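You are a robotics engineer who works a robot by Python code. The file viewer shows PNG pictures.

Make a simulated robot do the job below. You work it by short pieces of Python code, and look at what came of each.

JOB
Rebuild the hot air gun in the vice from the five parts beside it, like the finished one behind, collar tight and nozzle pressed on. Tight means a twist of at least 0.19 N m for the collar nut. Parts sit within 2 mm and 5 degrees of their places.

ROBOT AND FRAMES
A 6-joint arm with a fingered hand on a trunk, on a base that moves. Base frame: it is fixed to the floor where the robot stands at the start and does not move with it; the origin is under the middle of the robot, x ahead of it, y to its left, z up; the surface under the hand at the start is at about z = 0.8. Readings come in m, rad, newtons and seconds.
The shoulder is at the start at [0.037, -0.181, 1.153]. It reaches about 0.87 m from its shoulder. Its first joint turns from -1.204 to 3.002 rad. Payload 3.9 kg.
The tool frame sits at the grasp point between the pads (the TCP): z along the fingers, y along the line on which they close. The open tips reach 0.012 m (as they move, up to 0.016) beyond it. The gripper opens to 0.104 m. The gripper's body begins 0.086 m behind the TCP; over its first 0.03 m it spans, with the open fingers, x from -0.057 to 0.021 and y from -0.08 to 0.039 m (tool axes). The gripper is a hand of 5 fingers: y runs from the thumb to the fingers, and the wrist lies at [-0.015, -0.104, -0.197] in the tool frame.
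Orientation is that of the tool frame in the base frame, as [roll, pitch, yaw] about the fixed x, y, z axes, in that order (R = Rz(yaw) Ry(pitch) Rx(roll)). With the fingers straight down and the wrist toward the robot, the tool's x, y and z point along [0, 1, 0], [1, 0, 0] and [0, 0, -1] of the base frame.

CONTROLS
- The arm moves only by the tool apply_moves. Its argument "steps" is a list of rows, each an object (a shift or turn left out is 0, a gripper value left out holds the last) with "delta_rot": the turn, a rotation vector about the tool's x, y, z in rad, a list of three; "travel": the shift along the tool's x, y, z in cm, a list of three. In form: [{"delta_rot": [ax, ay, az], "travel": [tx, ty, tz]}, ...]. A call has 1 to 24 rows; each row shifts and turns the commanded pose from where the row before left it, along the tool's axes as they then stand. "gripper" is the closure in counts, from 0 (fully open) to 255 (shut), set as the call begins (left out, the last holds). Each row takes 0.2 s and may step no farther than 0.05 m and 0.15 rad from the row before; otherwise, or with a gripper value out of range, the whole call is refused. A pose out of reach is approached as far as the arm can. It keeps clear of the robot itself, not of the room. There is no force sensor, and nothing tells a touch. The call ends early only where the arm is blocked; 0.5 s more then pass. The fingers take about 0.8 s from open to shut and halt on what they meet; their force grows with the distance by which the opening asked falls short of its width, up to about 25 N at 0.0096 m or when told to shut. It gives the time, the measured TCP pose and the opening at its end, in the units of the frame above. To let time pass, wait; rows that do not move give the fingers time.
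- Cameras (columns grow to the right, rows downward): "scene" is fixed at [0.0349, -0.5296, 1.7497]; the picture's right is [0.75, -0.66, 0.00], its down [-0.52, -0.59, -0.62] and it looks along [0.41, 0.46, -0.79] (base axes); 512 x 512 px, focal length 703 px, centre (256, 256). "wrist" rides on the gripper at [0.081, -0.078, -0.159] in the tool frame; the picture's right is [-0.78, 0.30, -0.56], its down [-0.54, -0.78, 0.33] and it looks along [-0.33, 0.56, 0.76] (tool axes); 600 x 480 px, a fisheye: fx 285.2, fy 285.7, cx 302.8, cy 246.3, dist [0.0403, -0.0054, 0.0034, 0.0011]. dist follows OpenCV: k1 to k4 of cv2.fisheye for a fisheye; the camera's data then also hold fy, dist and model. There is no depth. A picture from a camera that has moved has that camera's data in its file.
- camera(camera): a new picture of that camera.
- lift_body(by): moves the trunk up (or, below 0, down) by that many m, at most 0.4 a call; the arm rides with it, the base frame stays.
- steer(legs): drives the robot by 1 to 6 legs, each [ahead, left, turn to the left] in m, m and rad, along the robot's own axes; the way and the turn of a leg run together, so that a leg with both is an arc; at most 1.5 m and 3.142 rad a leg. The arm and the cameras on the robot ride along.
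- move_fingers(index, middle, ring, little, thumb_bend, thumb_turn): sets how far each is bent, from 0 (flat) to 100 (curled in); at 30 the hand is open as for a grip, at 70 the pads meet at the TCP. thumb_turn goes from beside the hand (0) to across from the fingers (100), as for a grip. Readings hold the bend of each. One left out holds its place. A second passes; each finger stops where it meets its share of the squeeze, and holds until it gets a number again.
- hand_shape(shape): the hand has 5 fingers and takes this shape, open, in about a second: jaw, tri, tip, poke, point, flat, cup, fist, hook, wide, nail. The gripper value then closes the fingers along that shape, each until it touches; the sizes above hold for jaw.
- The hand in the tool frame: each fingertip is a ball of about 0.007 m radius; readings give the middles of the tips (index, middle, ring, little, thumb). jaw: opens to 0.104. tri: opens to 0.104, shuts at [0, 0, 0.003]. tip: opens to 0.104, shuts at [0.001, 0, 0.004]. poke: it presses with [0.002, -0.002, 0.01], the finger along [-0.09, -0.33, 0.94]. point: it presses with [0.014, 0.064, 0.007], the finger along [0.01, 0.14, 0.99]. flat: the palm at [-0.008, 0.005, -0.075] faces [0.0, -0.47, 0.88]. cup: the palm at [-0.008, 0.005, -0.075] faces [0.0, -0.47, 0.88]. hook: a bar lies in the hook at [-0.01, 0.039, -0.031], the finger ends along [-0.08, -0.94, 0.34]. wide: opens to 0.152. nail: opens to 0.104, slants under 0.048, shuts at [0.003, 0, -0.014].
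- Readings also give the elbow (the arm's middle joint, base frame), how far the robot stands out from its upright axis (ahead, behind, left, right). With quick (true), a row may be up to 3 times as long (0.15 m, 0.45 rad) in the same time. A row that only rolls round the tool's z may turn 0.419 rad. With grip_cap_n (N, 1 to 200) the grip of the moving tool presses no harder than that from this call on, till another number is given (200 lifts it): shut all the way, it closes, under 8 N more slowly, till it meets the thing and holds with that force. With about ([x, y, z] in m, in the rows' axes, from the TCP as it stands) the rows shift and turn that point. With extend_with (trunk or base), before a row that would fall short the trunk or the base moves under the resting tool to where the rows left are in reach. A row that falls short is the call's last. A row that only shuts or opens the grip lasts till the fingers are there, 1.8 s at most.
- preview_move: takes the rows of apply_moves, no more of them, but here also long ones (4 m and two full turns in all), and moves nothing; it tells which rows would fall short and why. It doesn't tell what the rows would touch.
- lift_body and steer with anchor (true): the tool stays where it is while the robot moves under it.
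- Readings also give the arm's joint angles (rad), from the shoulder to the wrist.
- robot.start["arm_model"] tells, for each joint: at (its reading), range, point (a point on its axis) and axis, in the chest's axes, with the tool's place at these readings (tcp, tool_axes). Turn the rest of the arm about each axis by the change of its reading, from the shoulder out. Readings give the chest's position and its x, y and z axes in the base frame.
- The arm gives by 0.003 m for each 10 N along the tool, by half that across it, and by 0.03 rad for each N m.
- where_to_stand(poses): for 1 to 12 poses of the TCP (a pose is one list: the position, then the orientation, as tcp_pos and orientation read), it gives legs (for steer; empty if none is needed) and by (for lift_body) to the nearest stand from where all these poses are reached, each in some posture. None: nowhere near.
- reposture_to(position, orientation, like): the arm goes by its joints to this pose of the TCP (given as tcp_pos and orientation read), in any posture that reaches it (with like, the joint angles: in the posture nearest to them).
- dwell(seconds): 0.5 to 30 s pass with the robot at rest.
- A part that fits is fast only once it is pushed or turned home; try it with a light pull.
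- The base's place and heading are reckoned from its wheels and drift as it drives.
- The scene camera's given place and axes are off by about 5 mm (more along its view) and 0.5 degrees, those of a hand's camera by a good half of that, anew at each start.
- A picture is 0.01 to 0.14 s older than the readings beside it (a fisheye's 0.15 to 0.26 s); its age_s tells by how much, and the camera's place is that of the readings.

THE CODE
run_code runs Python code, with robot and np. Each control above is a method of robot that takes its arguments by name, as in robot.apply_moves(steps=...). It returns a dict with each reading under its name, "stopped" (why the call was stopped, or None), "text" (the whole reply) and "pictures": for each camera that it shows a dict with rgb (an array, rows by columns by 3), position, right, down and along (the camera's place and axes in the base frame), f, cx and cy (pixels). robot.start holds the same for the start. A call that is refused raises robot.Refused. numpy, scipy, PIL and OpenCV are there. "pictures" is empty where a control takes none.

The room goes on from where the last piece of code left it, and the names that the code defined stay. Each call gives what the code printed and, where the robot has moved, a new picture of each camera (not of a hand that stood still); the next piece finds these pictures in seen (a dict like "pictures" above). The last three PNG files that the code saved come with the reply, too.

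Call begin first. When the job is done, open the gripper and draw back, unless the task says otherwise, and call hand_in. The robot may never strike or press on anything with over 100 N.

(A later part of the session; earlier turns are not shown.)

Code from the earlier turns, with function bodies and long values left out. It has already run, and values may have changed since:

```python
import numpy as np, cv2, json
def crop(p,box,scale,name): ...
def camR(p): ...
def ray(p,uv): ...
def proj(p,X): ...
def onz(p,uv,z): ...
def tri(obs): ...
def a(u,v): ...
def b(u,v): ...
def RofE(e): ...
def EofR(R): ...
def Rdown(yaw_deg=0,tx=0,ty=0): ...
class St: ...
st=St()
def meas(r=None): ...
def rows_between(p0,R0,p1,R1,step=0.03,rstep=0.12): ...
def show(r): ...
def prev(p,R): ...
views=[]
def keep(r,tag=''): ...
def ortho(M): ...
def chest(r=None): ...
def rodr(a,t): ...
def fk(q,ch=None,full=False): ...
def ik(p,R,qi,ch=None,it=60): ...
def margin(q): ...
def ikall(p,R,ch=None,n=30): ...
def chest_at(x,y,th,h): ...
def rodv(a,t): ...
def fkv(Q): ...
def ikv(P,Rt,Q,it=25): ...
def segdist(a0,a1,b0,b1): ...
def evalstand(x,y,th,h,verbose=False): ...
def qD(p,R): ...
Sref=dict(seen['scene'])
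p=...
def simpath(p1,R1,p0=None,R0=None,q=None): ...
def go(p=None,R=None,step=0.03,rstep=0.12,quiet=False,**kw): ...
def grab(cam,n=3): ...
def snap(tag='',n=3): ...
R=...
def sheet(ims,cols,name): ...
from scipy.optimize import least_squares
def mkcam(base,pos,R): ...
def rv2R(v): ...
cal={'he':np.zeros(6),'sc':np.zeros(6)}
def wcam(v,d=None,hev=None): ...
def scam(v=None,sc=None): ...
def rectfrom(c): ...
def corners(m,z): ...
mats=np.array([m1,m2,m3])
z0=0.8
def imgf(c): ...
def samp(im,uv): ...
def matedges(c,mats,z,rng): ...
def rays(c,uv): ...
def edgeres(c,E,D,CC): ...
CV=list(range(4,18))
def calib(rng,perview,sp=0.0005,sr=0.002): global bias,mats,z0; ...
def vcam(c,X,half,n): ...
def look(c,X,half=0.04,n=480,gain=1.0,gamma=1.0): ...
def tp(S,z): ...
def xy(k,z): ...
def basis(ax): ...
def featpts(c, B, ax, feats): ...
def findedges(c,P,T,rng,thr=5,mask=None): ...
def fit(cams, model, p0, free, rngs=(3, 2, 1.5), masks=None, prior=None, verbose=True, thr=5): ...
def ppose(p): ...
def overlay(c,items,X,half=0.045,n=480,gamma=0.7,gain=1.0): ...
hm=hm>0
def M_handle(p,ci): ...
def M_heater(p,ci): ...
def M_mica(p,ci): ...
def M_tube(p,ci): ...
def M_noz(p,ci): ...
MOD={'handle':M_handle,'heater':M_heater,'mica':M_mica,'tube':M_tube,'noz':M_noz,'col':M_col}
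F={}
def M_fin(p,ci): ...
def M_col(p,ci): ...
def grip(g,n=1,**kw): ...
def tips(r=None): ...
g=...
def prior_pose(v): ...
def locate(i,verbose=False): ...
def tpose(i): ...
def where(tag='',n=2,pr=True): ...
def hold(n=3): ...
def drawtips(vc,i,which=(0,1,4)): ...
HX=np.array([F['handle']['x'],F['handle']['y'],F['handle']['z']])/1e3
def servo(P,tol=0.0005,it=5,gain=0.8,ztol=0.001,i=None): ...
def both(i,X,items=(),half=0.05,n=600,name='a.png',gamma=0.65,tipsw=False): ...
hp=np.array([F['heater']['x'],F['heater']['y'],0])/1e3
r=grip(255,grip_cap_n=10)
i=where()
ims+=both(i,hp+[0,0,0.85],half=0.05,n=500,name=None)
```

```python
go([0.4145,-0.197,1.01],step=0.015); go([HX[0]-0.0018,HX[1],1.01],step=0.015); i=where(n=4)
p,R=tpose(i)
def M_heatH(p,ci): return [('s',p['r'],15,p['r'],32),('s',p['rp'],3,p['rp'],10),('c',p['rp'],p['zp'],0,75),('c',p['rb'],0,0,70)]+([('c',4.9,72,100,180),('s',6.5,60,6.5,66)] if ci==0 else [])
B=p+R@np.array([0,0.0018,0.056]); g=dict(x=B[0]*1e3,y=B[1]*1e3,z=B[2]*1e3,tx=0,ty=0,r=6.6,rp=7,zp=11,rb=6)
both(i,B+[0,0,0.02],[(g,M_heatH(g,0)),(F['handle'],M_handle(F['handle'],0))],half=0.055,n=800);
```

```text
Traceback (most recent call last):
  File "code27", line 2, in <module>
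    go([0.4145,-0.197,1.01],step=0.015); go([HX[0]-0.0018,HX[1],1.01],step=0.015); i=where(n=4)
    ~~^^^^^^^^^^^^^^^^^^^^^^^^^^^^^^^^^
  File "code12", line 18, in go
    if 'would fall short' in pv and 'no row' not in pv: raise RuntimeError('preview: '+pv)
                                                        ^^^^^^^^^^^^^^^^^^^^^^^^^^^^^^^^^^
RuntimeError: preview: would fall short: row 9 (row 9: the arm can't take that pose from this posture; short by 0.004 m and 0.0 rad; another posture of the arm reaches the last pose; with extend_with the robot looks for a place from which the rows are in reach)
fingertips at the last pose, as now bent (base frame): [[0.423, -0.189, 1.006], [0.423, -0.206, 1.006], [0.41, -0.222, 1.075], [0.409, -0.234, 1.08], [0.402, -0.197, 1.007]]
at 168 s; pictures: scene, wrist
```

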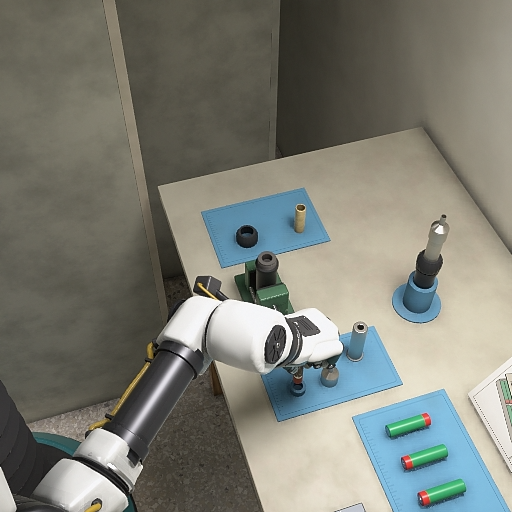

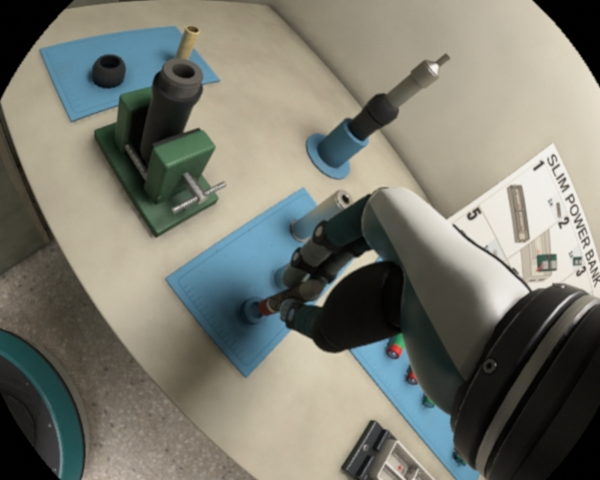

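```python
go([0.4145,-0.197,0.94],step=0.015); go([0.46,-0.14,1.01],step=0.015); go([HX[0]-0.0018,HX[1],1.01],step=0.015); i=where(n=4)
p,R=tpose(i)
def M_heatH(p,ci): return [('s',p['r'],15,p['r'],32),('s',p['rp'],3,p['rp'],10),('c',p['rp'],p['zp'],0,75),('c',p['rb'],0,0,70)]+([('c',4.9,72,100,180),('s',6.5,60,6.5,66)] if ci==0 else [])
B=p+R@np.array([0,0.0018,0.056]); g=dict(x=B[0]*1e3,y=B[1]*1e3,z=B[2]*1e3,tx=0,ty=0,r=6.6,rp=7,zp=11,rb=6)
both(i,B+[0,0,0.02],[(g,M_heatH(g,0)),(F['handle'],M_handle(F['handle'],0))],half=0.055,n=800);
```

```text
t 169.3 p [ 0.4116 -0.196   0.939 ] err_mm [-2.9  1.  -1. ] rot_err [ 0.003  -0.0016 -0.0008] open 0.0053 stop None
t 171.0 p [ 0.4612 -0.1385  1.0104] err_mm [1.2 1.5 0.4] rot_err [ 0.001   0.0006 -0.0008] open 0.0064 stop None
t 173.4 p [ 0.4844 -0.0486  1.0099] err_mm [-0.3488 -0.3735 -0.1   ] rot_err [ 0.001   0.0006 -0.0008] open 0.0074 stop None
view 59 true [ 484.24  -48.76 1010.02] -cmd [-0.51 -0.54  0.02] rot [ 2.9 -0.9 -0.7] q [ 0.312  0.187  1.89   0.052 -1.567  0.227] ch [-0.1002, 0.1325, 1.3458]
at 174 s; pictures: scene, wrist, a.png
```

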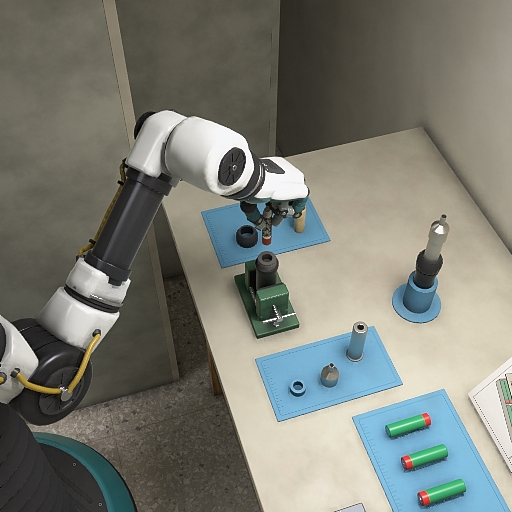

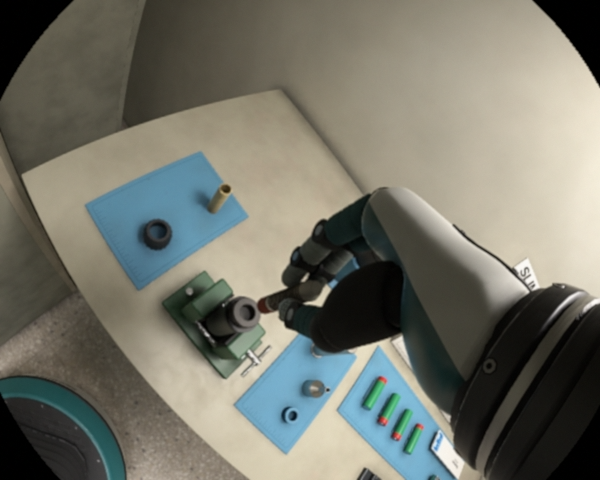

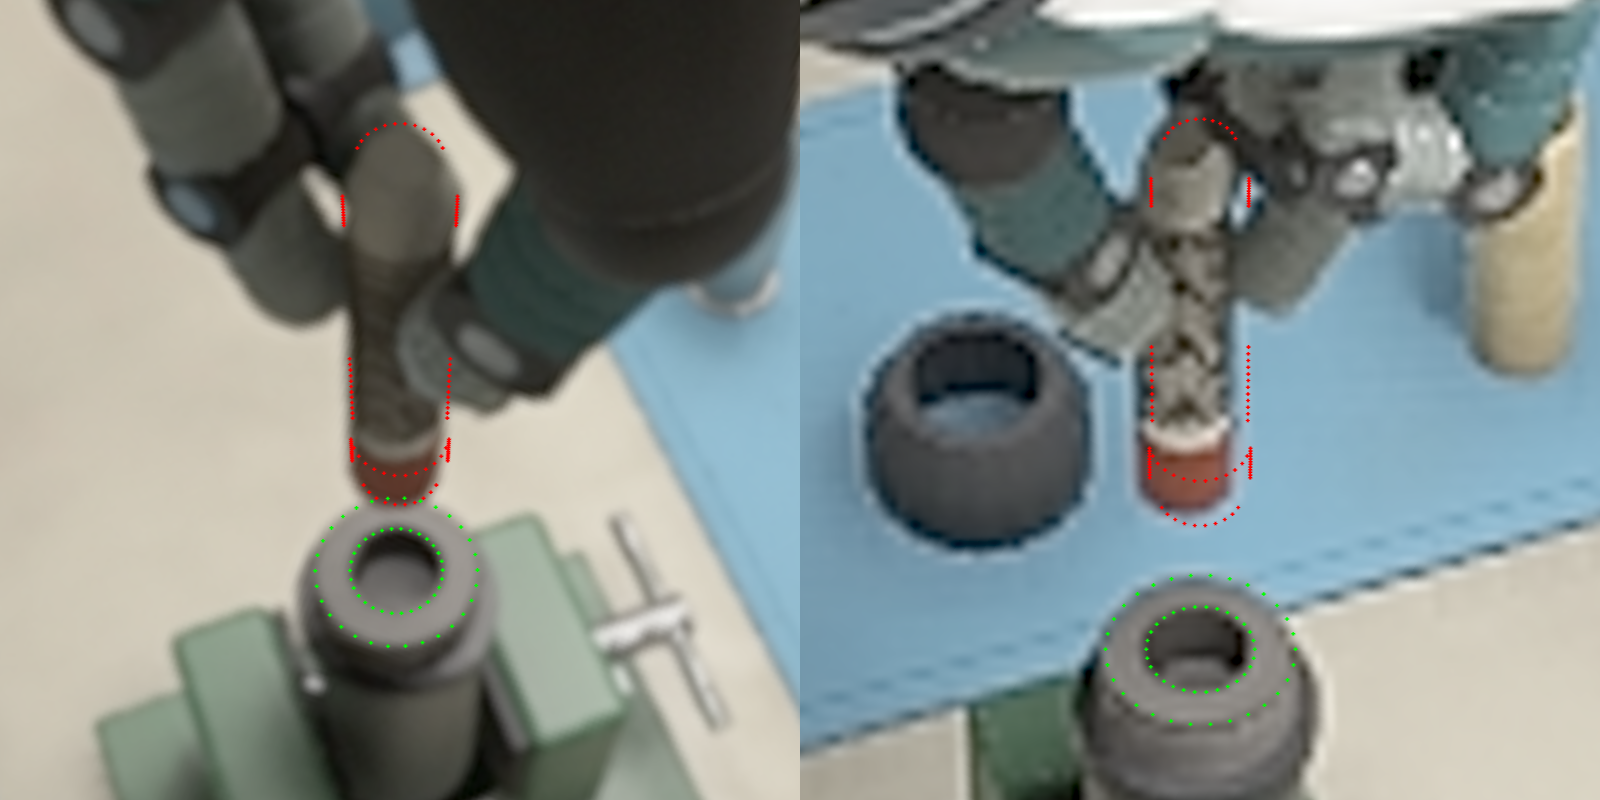

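```python
iHv=i
wi=CV+[39,42,44,46,49]
for k in wi[len(CV):]: locate(k)
wc=[wcam(views[k]) for k in wi]
def strip(p): return {k:v for k,v in p.items() if k!='_obs'}
def M_fin2(p,ci): return M_fin(p,ci)[:4]
MOD['fin']=M_fin2
FW={}
for k in ('handle','mica','tube','noz','heater','fin','col'):
    free={'handle':['x','y','z','ri','ro'],'mica':['x','y','r','ri','h'],'tube':['x','y','r','rt','ri','rf','h'],'noz':['x','y','r','h1','h','ri','rt'],'heater':['x','y','r','h','rt','rh'],'fin':['x','y','rt','rn','rs','zt'],'col':['x','y']}[k]
    print(k,end=' '); FW[k]=strip(fit(wc,MOD[k],strip(F[k]),free,rngs=(1.5,1.5),masks=[hm]*len(wc),thr=3,verbose=False)); print({n:round(float(FW[k][n]),2) for n in free})
CC=np.array([corners(m,z0) for m in mats])
for it in range(2):
    c=scam(); E0=matedges(c,mats,z0,2); D0=rays(Sref,E0[:,2:]); ob={}
    for k in FW:
        P,T,I=featpts(c,*ppose(FW[k]),MOD[k](FW[k],0)); ob[k]=(P,)+findedges(c,P,T,1.2,4)
    def f(x,split=False):
        c=scam(None,x[:6]); rs=[edgeres(c,E0,D0,CC)-x[6]]+[((proj(c,P)-E)*N).sum(1)[ok] for P,E,N,ok,g_ in ob.values()]
        return rs if split else np.concatenate(rs)/0.2
    o=least_squares(f,np.r_[cal['sc'],0],loss='cauchy',f_scale=1.5,x_scale='jac'); cal['sc']=o.x[:6]
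    print(o.x*1000,[round(float(np.median(np.abs(r))),2) for r in f(o.x,True)])
def imshift(c,p,feats,rng=1.2):
    P,T,I=featpts(c,*ppose(p),feats); E,N,ok,g_=findedges(c,P,T,rng,4); r=((E-proj(c,P))*N).sum(1)
    A=np.c_[N,np.eye(I.max()+1)[I]*np.sign(((proj(c,P)-proj(c,P).mean(0))*N).sum(1))[:,None]][ok]
    o=least_squares(lambda x:np.r_[(A@x-r[ok])/0.2,x*0.5],np.zeros(A.shape[1]),loss='cauchy',f_scale=1.5); return o.x
for k in FW: print(k,imshift(scam(),FW[k],MOD[k](FW[k],0)))
print('now',imshift(scam(views[i]),FW['handle'],M_handle(FW['handle'],0)),imshift(wcam(views[i]),FW['handle'],M_handle(FW['handle'],0)))
both(i,B+[0,0,-0.02],[(FW['handle'],M_handle(FW['handle'],0))],half=0.035,n=700);
```

```text
handle {'x': 486.64, 'y': -48.27, 'z': 917.85, 'ri': 7.77, 'ro': 13.62}
mica {'x': 634.8, 'y': 28.66, 'r': 8.5, 'ri': 6.39, 'h': 58.8}
tube {'x': 524.32, 'y': -211.64, 'r': 10.65, 'rt': 9.31, 'ri': 4.17, 'rf': 12.75, 'h': 79.12}
noz {'x': 462.97, 'y': -216.86, 'r': 12.97, 'h1': 23.39, 'h': 46.85, 'ri': 2.04, 'rt': 2.03}
heater {'x': 416.29, 'y': -197.3, 'r': 6.63, 'h': 73.1, 'rt': 4.72, 'rh': 11.07}
fin {'x': 671.99, 'y': -210.41, 'rt': 10.59, 'rn': 12.76, 'rs': 3.68, 'zt': 211.48}
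col {'x': 549.42, 'y': 71.12}
[  6.3012   5.3818   0.6157  -0.0103   2.4528  -2.169  -85.9683] [0.11, 0.1, 0.21, 0.3, 0.27, 0.08, 0.12, 0.16]
[  6.3676   5.1758   0.534    0.1088   2.2966  -2.1238 -86.467 ] [0.12, 0.09, 0.21, 0.3, 0.27, 0.09, 0.11, 0.15]
handle [-0.0385 -0.1329 -0.0049 -0.1041]
mica [-0.0337  0.2274  0.2338 -0.77    0.1208 -0.3183]
tube [-0.1634  0.6609  0.0533  1.0404  0.371  -0.2779]
noz [ 0.0242 -0.1509  0.1671 -0.1565  0.0501  0.2309  0.0651]
heater [ 0.0296 -0.2126  0.0684 -0.1862  0.197 ]
fin [ 0.0681 -0.4432  0.076   0.0809  0.0778 -0.5365]
col [ 0.0459 -0.1908  0.0427  0.2657  0.1362]
now [-0.039  -0.1233 -0.0057 -0.1152] [ 0.0273  0.0238 -0.0038 -0.0308]
at 174 s; pictures: a.png
```

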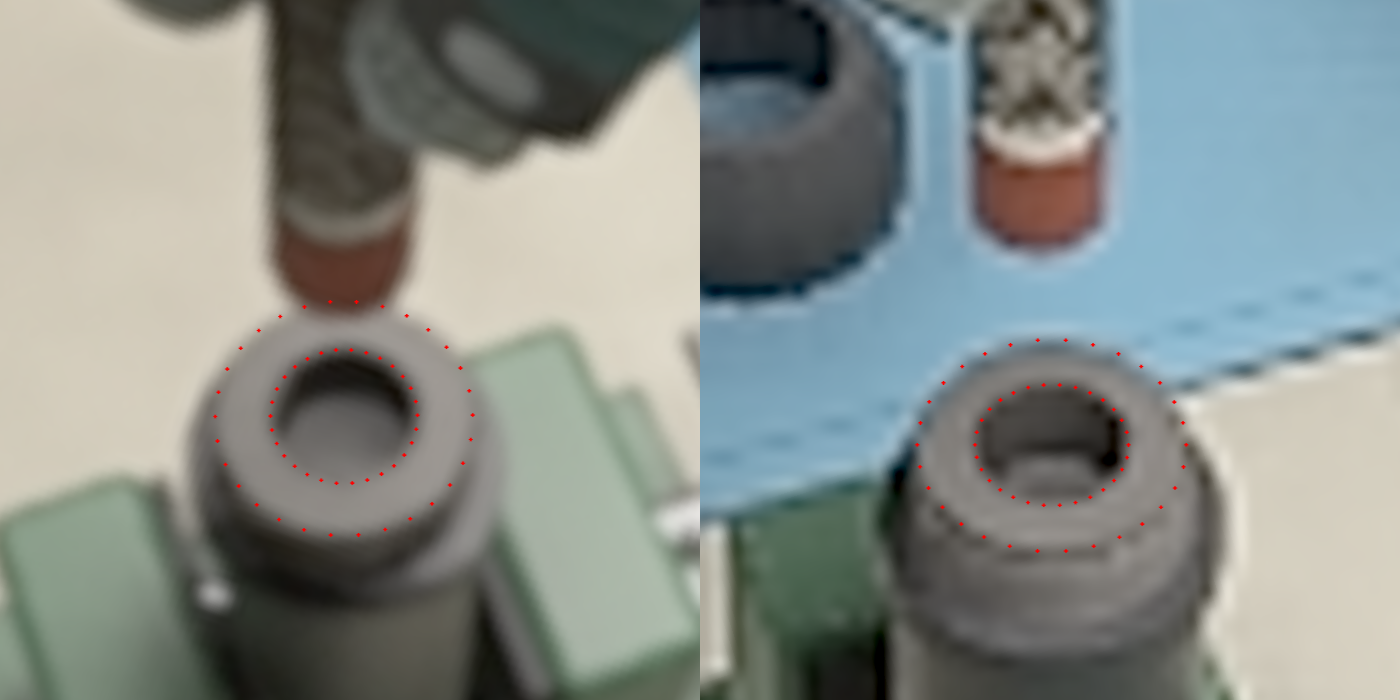

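```python
HX=np.array([FW['handle'][k] for k in 'xyz'])/1e3
def M_heatH(p,ci):
    f=[('s',p['r'],15,p['r'],26),('s',p['rp'],3,p['rp'],11),('c',p['rp'],p['zp'],0,70),('c',p['rb'],0,0,70)]
    if ci==0: f+=[('s',p['r'],26,p['r'],42,-1),('s',p['rc'],61,p['rc'],67),('c',4.8,p['h'],110,180)]
    else: f+=[('s',p['rc'],61,p['rc'],67),('s',p['r'],26,p['r'],34)]
    return f
i=iHv; cams=[wcam(views[i]),scam(views[i])]
g.update(x=g['x']-1.2,y=g['y']+0.8,z=g['z']+0.5,rp=6.6,zp=13,rb=5.8,rc=6.5,h=72)
h1=fit(cams,M_heatH,g,['x','y','z','tx','ty','r','rp','zp','rb','rc','h'],rngs=(2,1.5,1.2),prior={'h':0.5,'rb':0.5})
def both2(i,X,pm,extra=(),half=0.05,n=700,name='a.png',gamma=0.65):
    ims=[overlay(c,[(p,m(p,ci)) for p,m in pm],X,half,n,gamma) for ci,c in enumerate((wcam(views[i]),scam(views[i])))]
    if name: sheet(ims,2,name)
    return ims
both2(i,B+[0,0,0.03],[(h1,M_heatH)],half=0.04);
print(strip(h1),HX)
```

```text
x=485.73(0.06) y=-47.16(0.06) z=955.88(0.43) tx=0.06(0.09) ty=-1.29(0.09) r=6.58(0.04) rp=6.69(0.04) zp=3.35(0.71) rb=6.24(0.20) rc=6.96(0.05) h=69.47(0.46) | [(96, 0.1), (101, 0.1)]
{'x': np.float64(485.732566981152), 'y': np.float64(-47.16444173742239), 'z': np.float64(955.8824399681346), 'tx': np.float64(0.05703601637614355), 'ty': np.float64(-1.2943349923813479), 'r': np.float64(6.583383855844477), 'rp': np.float64(6.690854991295375), 'zp': np.float64(3.3504765963781185), 'rb': np.float64(6.239975470850292), 'rc': np.float64(6.955767198049796), 'h': np.float64(69.46939426167839)} [ 0.4866 -0.0483  0.9179]
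at 174 s; pictures: a.png
```

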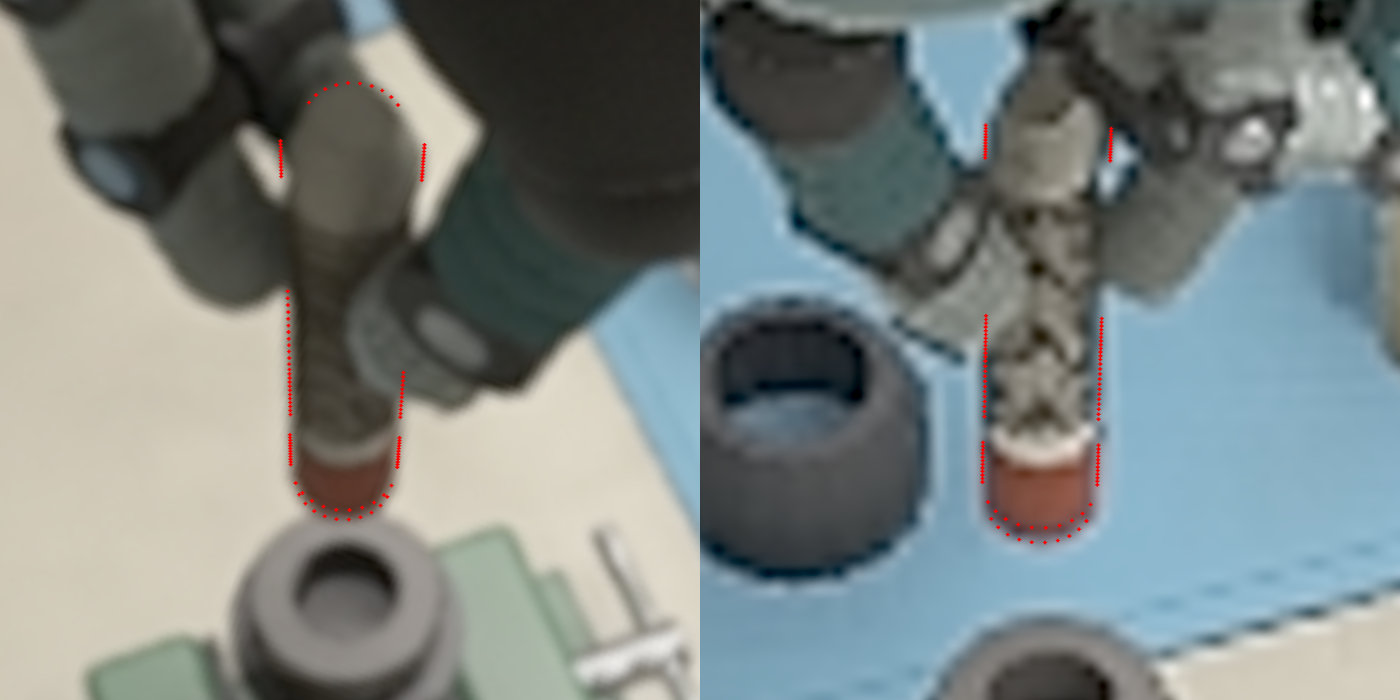

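```python
held={}
def sethold(i,pf,model):
    p,R=tpose(i); B,ax=ppose(pf); held.update(model=model,shape=strip(pf),Bt=R.T@(B-p),At=R.T@ax/np.linalg.norm(ax))
def predict(i):
    p,R=tpose(i); B=p+R@held['Bt']; ax=R@held['At']; g=dict(held['shape'])
    g.update(x=B[0]*1e3,y=B[1]*1e3,z=B[2]*1e3,tx=np.degrees(np.arctan(ax[0]/ax[2])),ty=np.degrees(np.arctan(ax[1]/ax[2]))); return g
def fmt(pf,ref=None):
    ref=HX if ref is None else ref
    return f"dx {pf['x']-ref[0]*1e3:.2f} dy {pf['y']-ref[1]*1e3:.2f} dz {pf['z']-ref[2]*1e3:.2f} tx {pf.get('tx',0):.2f} ty {pf.get('ty',0):.2f}"
def measure(update=True,model=None,ref=None,rngs=(1.5,1.2),n=3,pr={'x':1,'y':1,'z':1,'tx':1,'ty':1}):
    i=where(n=n,pr=False); g=predict(i); p,R=tpose(i)
    pf=fit([wcam(views[i]),scam(views[i])],model or held['model'],g,['x','y','z','tx','ty'],rngs=rngs,prior=pr,verbose=False)
    print(i,'pred',fmt(g,ref),'| meas',fmt(pf,ref),'| tcp-cmd',np.round((p-st.p)*1000,1),'open',st.last['opening'])
    if update: sethold(i,pf,held['model'])
    held['i']=i; held['pf']=pf; return i,pf
def correct(pf,Bw,rot=True,gain=1.0,axw=(0,0,1),step=0.003,**kw):
    B,ax=ppose(pf); ax=ax/np.linalg.norm(ax); axw=np.array(axw,float)/np.linalg.norm(axw)
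    dR=rv2R(np.cross(ax,axw)) if rot else np.eye(3)
    d=np.array(Bw)-B; d[:2]*=gain
    return go(B+d+dR@(st.p-B),dR@st.R,step=step,quiet=True,**kw)
def M_heatH(p,ci):
    f=[('s',p['r'],15,p['r'],26),('s',p['rp'],3,p['rp'],11),('c',p['rb'],0,0,70)]
    if ci==0: f+=[('s',p['r'],26,p['r'],42,-1),('s',p['rc'],59,p['rc'],64),('c',4.8,p['h'],110,180)]
    else: f+=[('s',p['r'],26,p['r'],34)]
    return f
sethold(iHv,h1,M_heatH); print(held['Bt'],held['At'])
correct(h1,HX+[0,0,0.018]); i,pf=measure()
correct(pf,HX+[0,0,0.009],gain=0.7,step=0.002); i,pf=measure()
correct(pf,HX+[0,0,0.004],gain=0.7,rot=False,step=0.001); i,pf=measure()
both2(i,HX+[0,0,0.02],[(pf,M_heatH),(FW['handle'],M_handle)],half=0.04);
```

```text
[0.0014 0.0015 0.0541] [-0.0197  0.0019 -0.9998]
60 pred dx -0.05 dy 1.03 dz 18.11 tx 0.12 ty 0.01 | meas dx 0.33 dy 0.84 dz 17.10 tx -0.17 ty -0.22 | tcp-cmd [-0.5  0.5  0.1] open 0.0069
61 pred dx 0.25 dy -1.11 dz 9.19 tx -0.10 ty -0.22 | meas dx -0.52 dy -1.50 dz 10.26 tx 0.46 ty -0.07 | tcp-cmd [-0.4 -1.1  0.3] open 0.007
62 pred dx -0.65 dy -1.00 dz 4.70 tx 0.79 ty 0.23 | meas dx -0.43 dy -1.08 dz 5.09 tx 0.40 ty 0.49 | tcp-cmd [-0.6 -1.3  1. ] open 0.007
at 180 s; pictures: scene, wrist, a.png
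```

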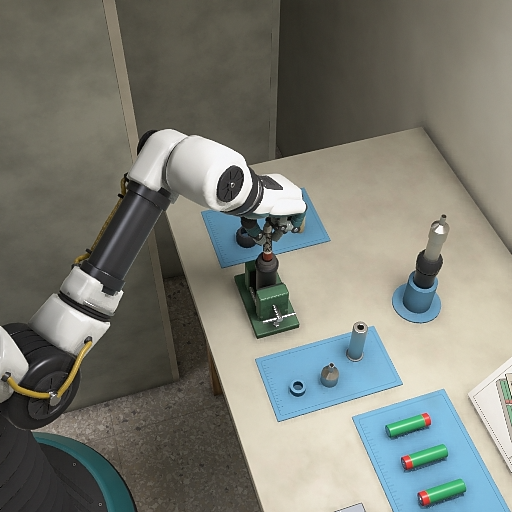

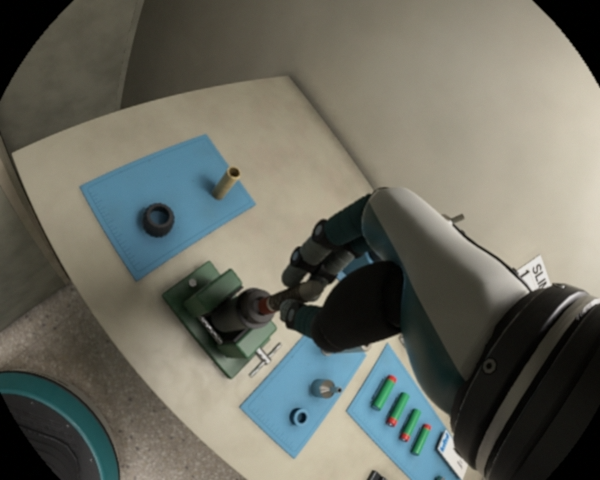

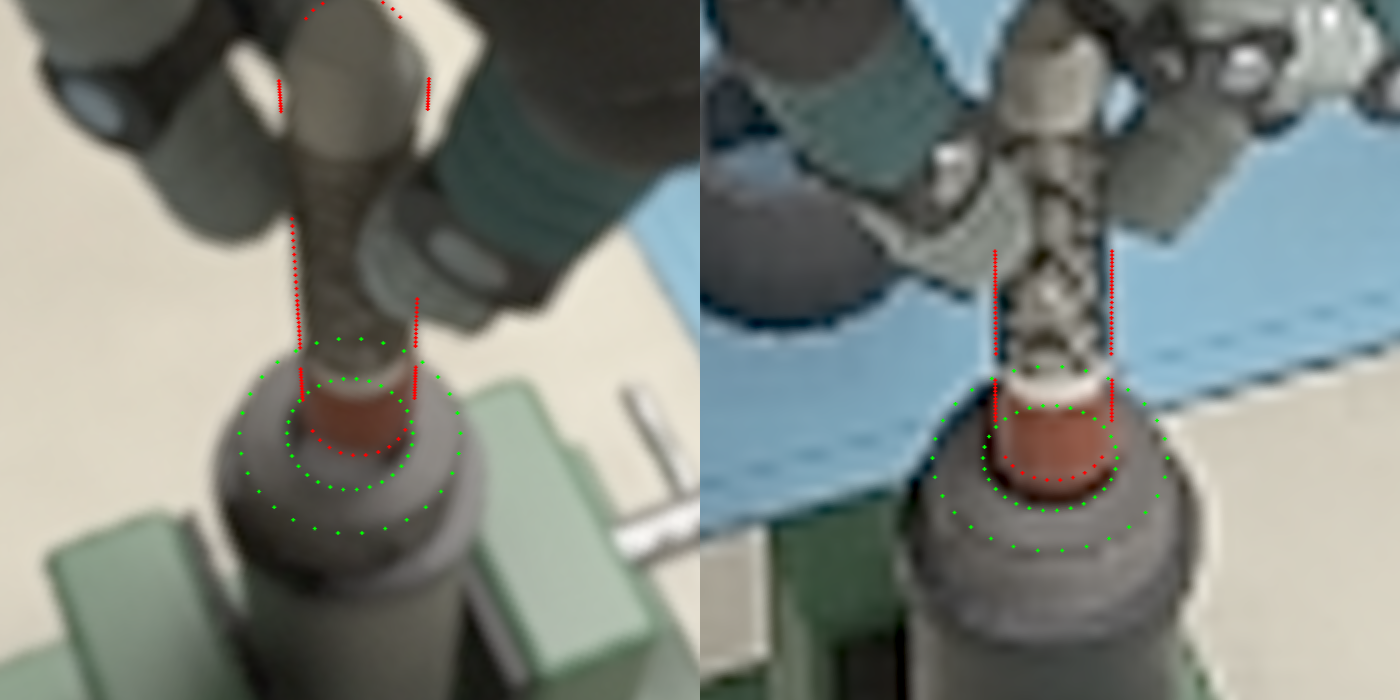

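```python
correct(pf,HX+[0,0,0.003],gain=0.7,rot=False,step=0.001); i,pf=measure(update=False)
for k in range(3):
    if np.hypot(pf['x']-HX[0]*1e3,pf['y']-HX[1]*1e3)<0.55: break
    correct(pf,HX+[0,0,0.0025],gain=0.6,rot=False,step=0.001); i,pf=measure(update=False)
def M_heatIn(p,ci): 
    f=M_heatH(p,ci); return [f[0]]+f[3:]
if np.hypot(pf['x']-HX[0]*1e3,pf['y']-HX[1]*1e3)<0.8:
    go(st.p+[0,0,-0.003],step=0.001,quiet=True); i,pf=measure(update=False,model=M_heatIn)
    go(st.p+[0,0,-0.003],step=0.001,quiet=True); i,pf=measure(update=False,model=M_heatIn)
both2(i,HX+[0,0,0.02],[(pf,M_heatIn)],half=0.04);
```

```text
63 pred dx -1.21 dy 0.70 dz 2.19 tx 0.40 ty 0.50 | meas dx -0.99 dy 0.37 dz 2.53 tx 0.09 ty 0.95 | tcp-cmd [-1.7 -0.3  0.2] open 0.007
64 pred dx 0.00 dy 1.36 dz 2.13 tx 0.40 ty 0.50 | meas dx -0.00 dy 1.41 dz 2.53 tx 0.19 ty 0.64 | tcp-cmd [-1.   0.6  0.2] open 0.007
65 pred dx 1.00 dy 0.29 dz 2.44 tx 0.41 ty 0.52 | meas dx 0.89 dy 0.34 dz 2.51 tx 0.47 ty 0.52 | tcp-cmd [-0.   0.4  0.5] open 0.007
66 pred dx 0.92 dy 0.40 dz 2.42 tx 0.43 ty 0.49 | meas dx 0.88 dy 0.36 dz 2.51 tx 0.43 ty 0.58 | tcp-cmd [0.4 0.7 0.5] open 0.007
at 184 s; pictures: scene, wrist, a.png
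```

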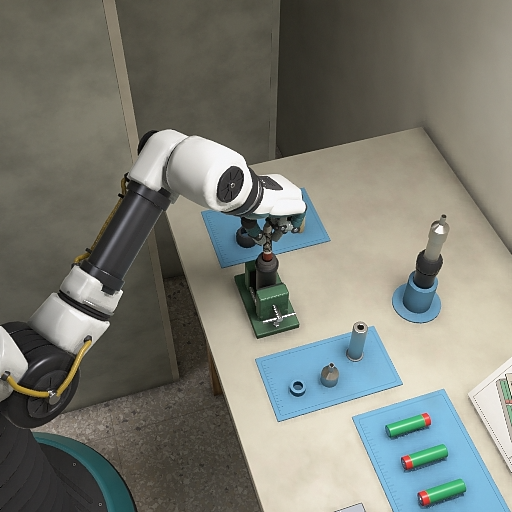

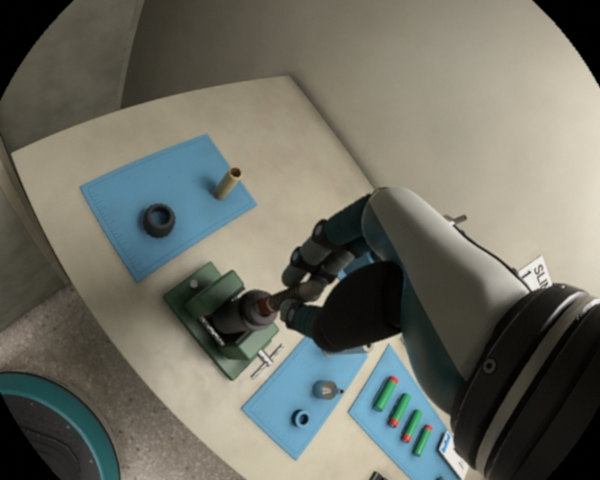

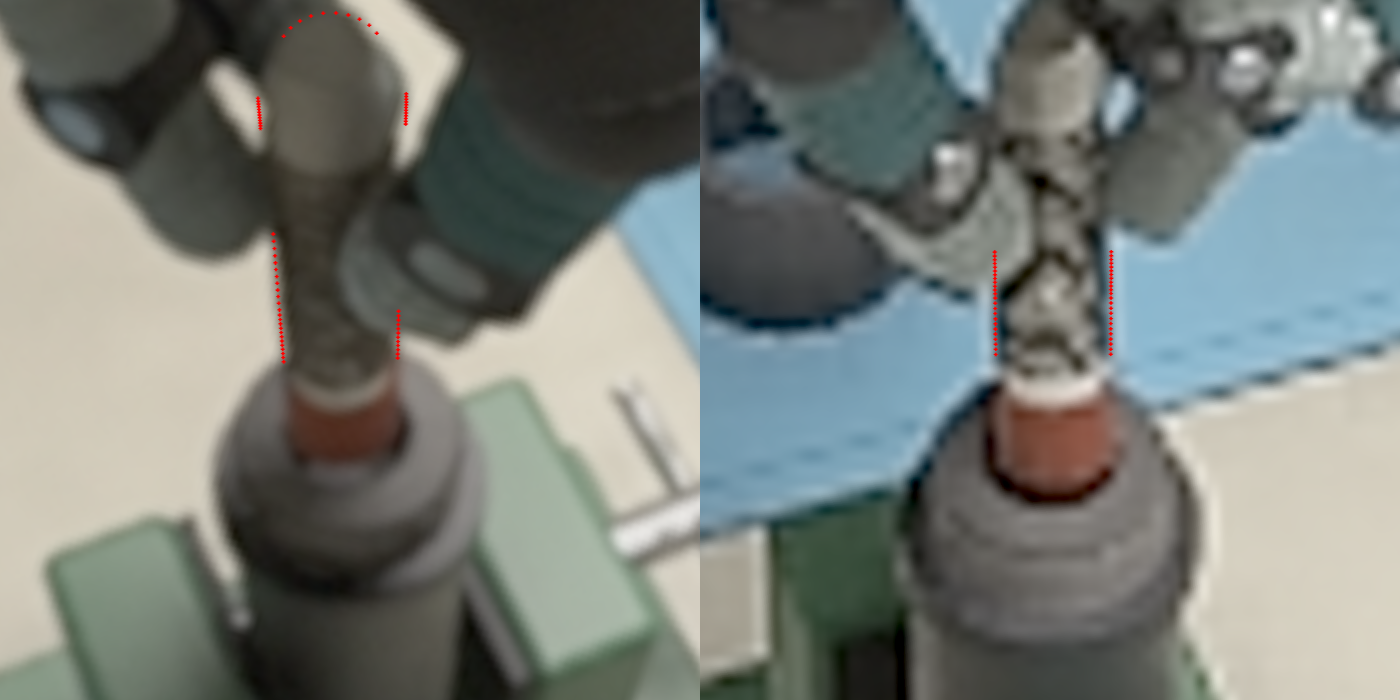

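```python
go(st.p+[-0.0004,0.0001,-0.003],step=0.001,quiet=True); i,pf=measure(update=False,model=M_heatIn); ims=both2(i,HX+[0,0,0.02],[(pf,M_heatIn)],half=0.04,n=500,name=None)
go(st.p+[0,0,-0.003],step=0.001,quiet=True); i,pf=measure(update=False,model=M_heatIn)
ims+=both2(i,HX+[0,0,0.02],[(pf,M_heatIn)],half=0.04,n=500,name=None); sheet(ims,2,'a.png')
```

```text
67 pred dx 0.88 dy 0.87 dz -1.39 tx 0.46 ty 0.49 | meas dx 0.70 dy 0.65 dz -1.03 tx 0.70 ty 0.62 | tcp-cmd [ 0.8  1.  -0.3] open 0.007
68 pred dx -0.08 dy 0.42 dz -4.00 tx 0.39 ty 0.55 | meas dx -0.34 dy 1.01 dz -4.41 tx 0.90 ty -0.32 | tcp-cmd [-0.2  0.6  0.1] open 0.007
at 187 s; pictures: scene, wrist, a.png
```

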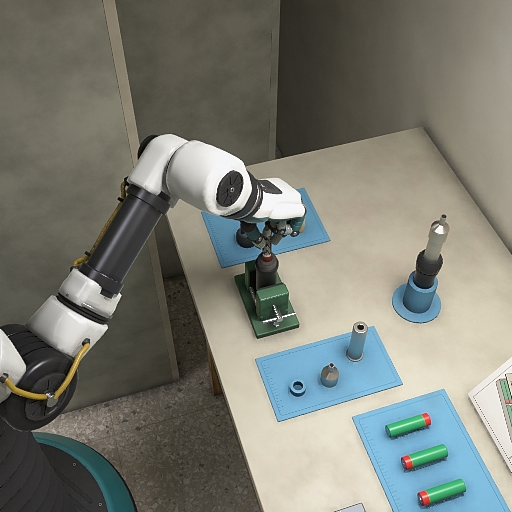

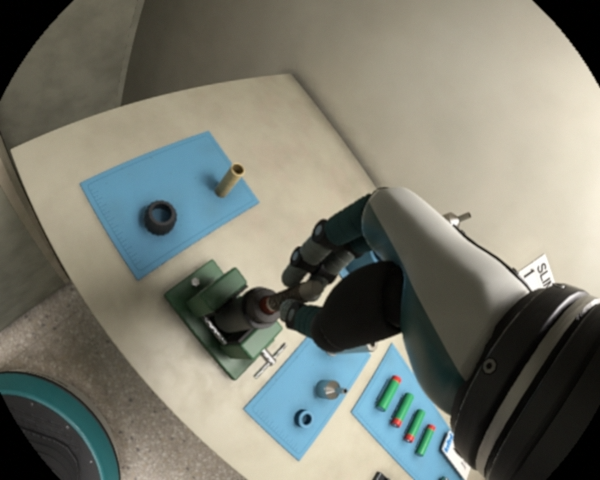

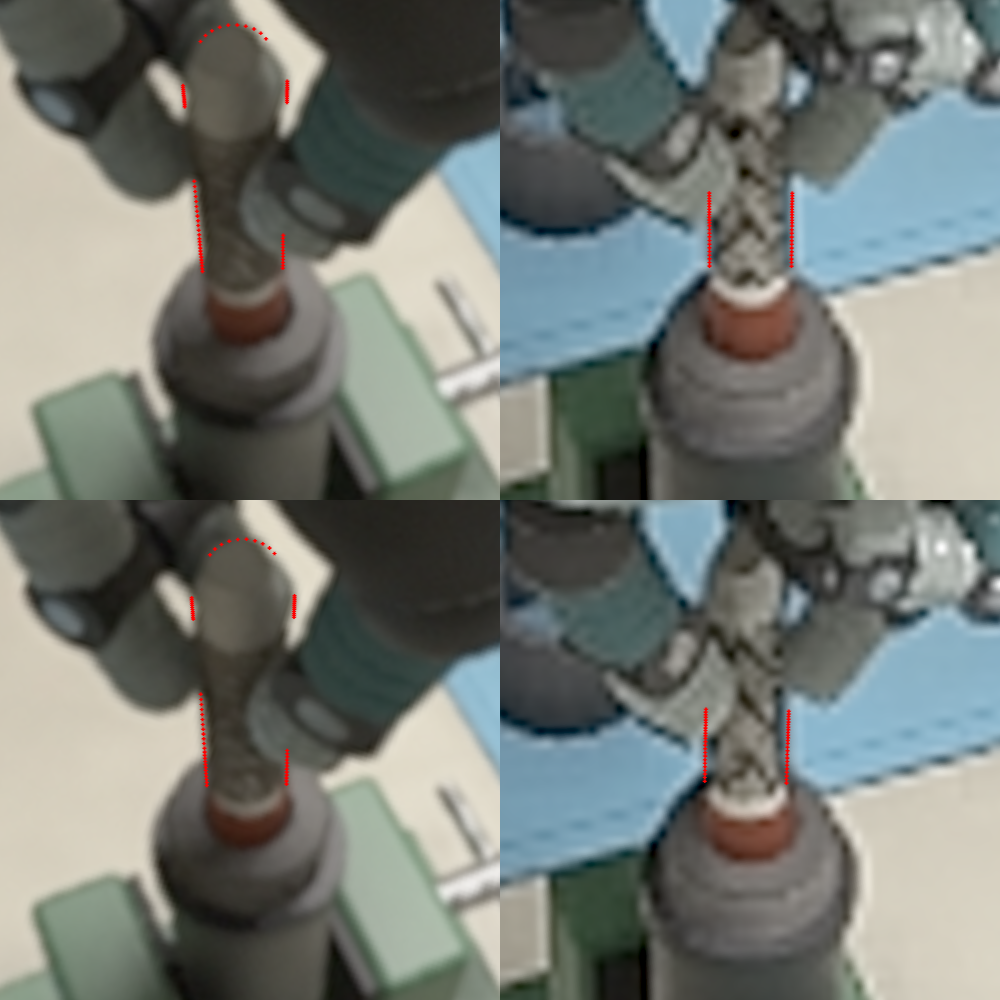

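```python
ims=[]
for k in range(4):
    go(st.p+[0,-0.0001,-0.0025],step=0.001,quiet=True); i,pf=measure(update=False,model=M_heatIn); print(tips()[[0,1,4]].ravel())
    ims+=both2(i,HX+[0,0,0.02],[],half=0.04,n=400,name=None)
sheet(ims,4,'a.png')
```

```text
69 pred dx 0.48 dy 1.18 dz -6.57 tx 0.45 ty 0.53 | meas dx -0.16 dy 1.51 dz -6.69 tx 1.25 ty -0.01 | tcp-cmd [0.4 1.5 0. ] open 0.007
[  9.3  10.3   4.5  -9.1   7.7   2.7   0.2 -11.4   3. ]
70 pred dx 0.16 dy 0.10 dz -8.43 tx 0.43 ty 0.51 | meas dx 0.87 dy -0.12 dz -8.13 tx -0.23 ty 0.68 | tcp-cmd [0.1 0.5 0.7] open 0.007
[  9.3  10.3   4.5  -9.1   7.7   2.7   0.2 -11.4   3. ]
71 pred dx 0.42 dy -0.36 dz -10.60 tx 0.39 ty 0.53 | meas dx 0.78 dy 0.13 dz -10.59 tx 0.19 ty -0.12 | tcp-cmd [0.3 0.1 1. ] open 0.007
[  9.3  10.3   4.5  -9.1   7.7   2.7   0.2 -11.4   3. ]
72 pred dx 0.28 dy -0.64 dz -11.06 tx 0.20 ty 0.59 | meas dx 1.04 dy -0.34 dz -9.84 tx -0.58 ty 0.55 | tcp-cmd [-0.  0.  3.] open 0.007
[  8.7   9.6   3.3  -9.1   7.7   2.7   0.1 -10.9   2.7]
at 193 s; pictures: scene, wrist, a.png
```

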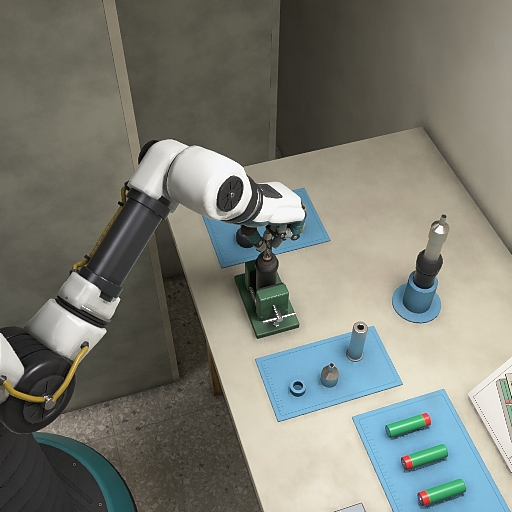

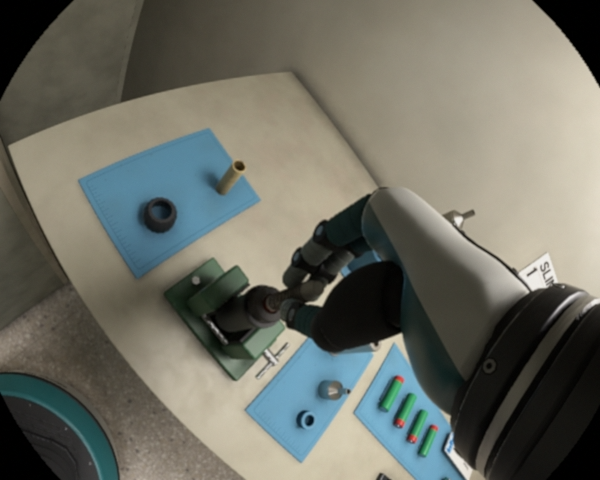

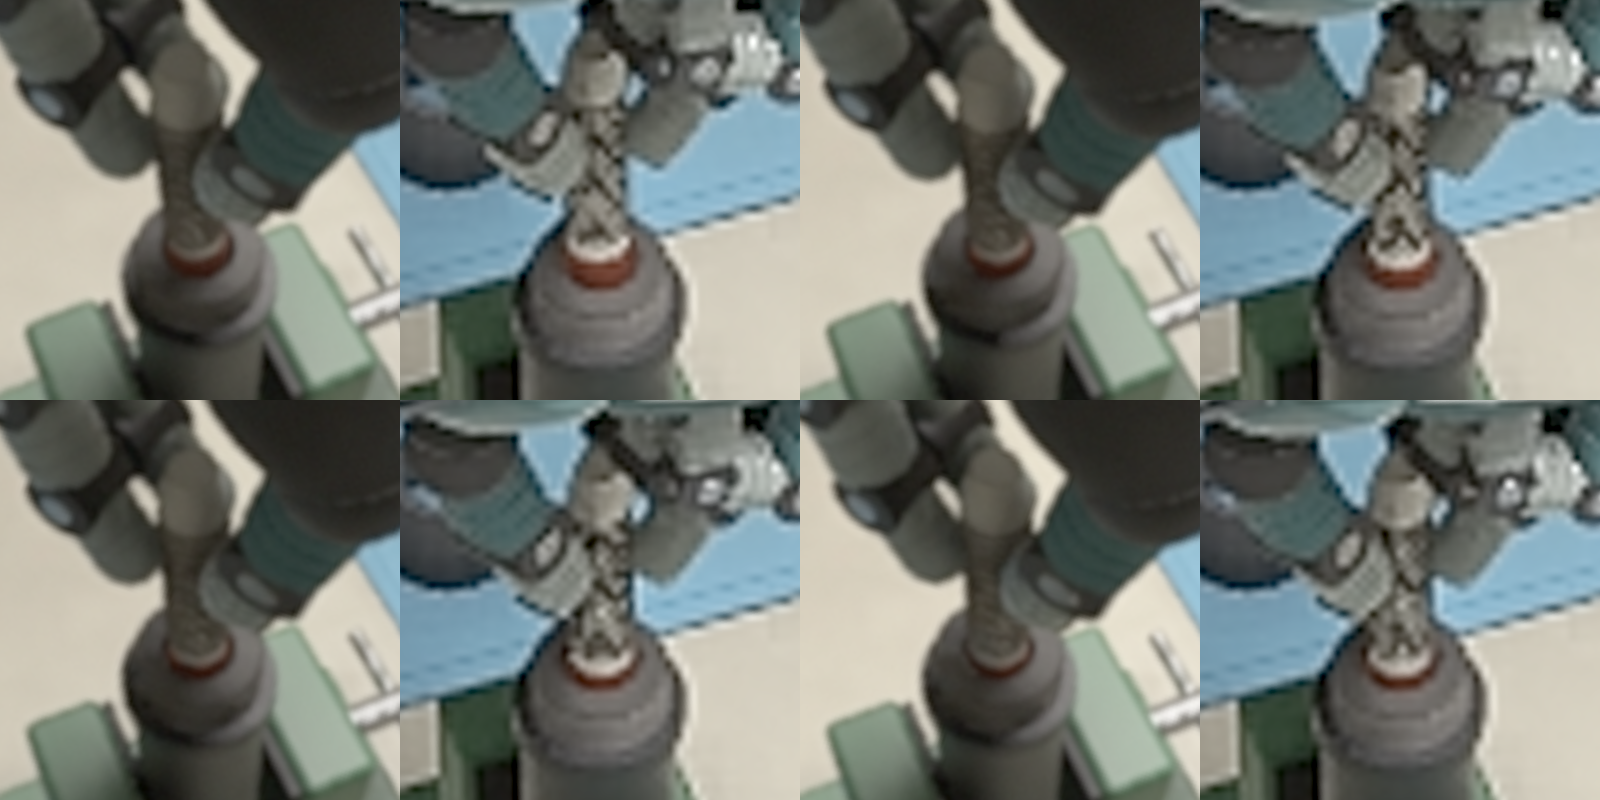

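```python
def M_floor(p,ci): return [('c',p['rf'],-p['dep'],140,180)]
gg=dict(FW['handle'],rf=7.3,dep=10.5)
cs=[wcam(views[k]) for k in (6,7,11,12,16,39,42,44,46,49)]+[scam()]
for d_ in (9,11,13):
    fl=fit(cs,M_floor,dict(gg,dep=d_),['dep','rf'],rngs=(1.5,1.2),thr=1.5,prior={'rf':0.3})
sheet([overlay(c,[(fl,M_floor(fl,0))],HX,0.02,300) for c in cs],6,'b.png')
go(st.p+[0,0,-0.003],step=0.001,quiet=True); i,pf=measure(update=False,model=M_heatIn); print(tips()[[0,1,4]].ravel())
both2(i,HX+[0,0,0.02],[],half=0.04,n=500);
```

```text
dep=11.61(0.37) rf=7.50(0.16) | [(6, 0.13), (6, 0.24), (6, 0.23), (6, 0.36), (6, 0.26), (6, 0.07), (6, 0.05), (6, 0.05), (6, 0.12), (6, 0.16), (6, 0.04)]
dep=11.60(0.37) rf=7.49(0.16) | [(6, 0.13), (6, 0.24), (6, 0.24), (6, 0.37), (6, 0.26), (6, 0.07), (6, 0.06), (6, 0.04), (6, 0.13), (6, 0.15), (6, 0.06)]
dep=11.60(0.37) rf=7.49(0.16) | [(6, 0.13), (6, 0.24), (6, 0.24), (6, 0.37), (6, 0.26), (6, 0.07), (6, 0.06), (6, 0.05), (6, 0.13), (6, 0.15), (6, 0.06)]
73 pred dx 0.69 dy -0.63 dz -11.35 tx 0.02 ty 0.60 | meas dx 1.18 dy -0.45 dz -9.75 tx -0.79 ty 0.76 | tcp-cmd [0.2 0.  5.8] open 0.0071
[  7.9   9.4   2.6  -9.1   7.7   2.7   0.1 -10.9   2.7]
at 194 s; pictures: scene, wrist, b.png, a.png
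```

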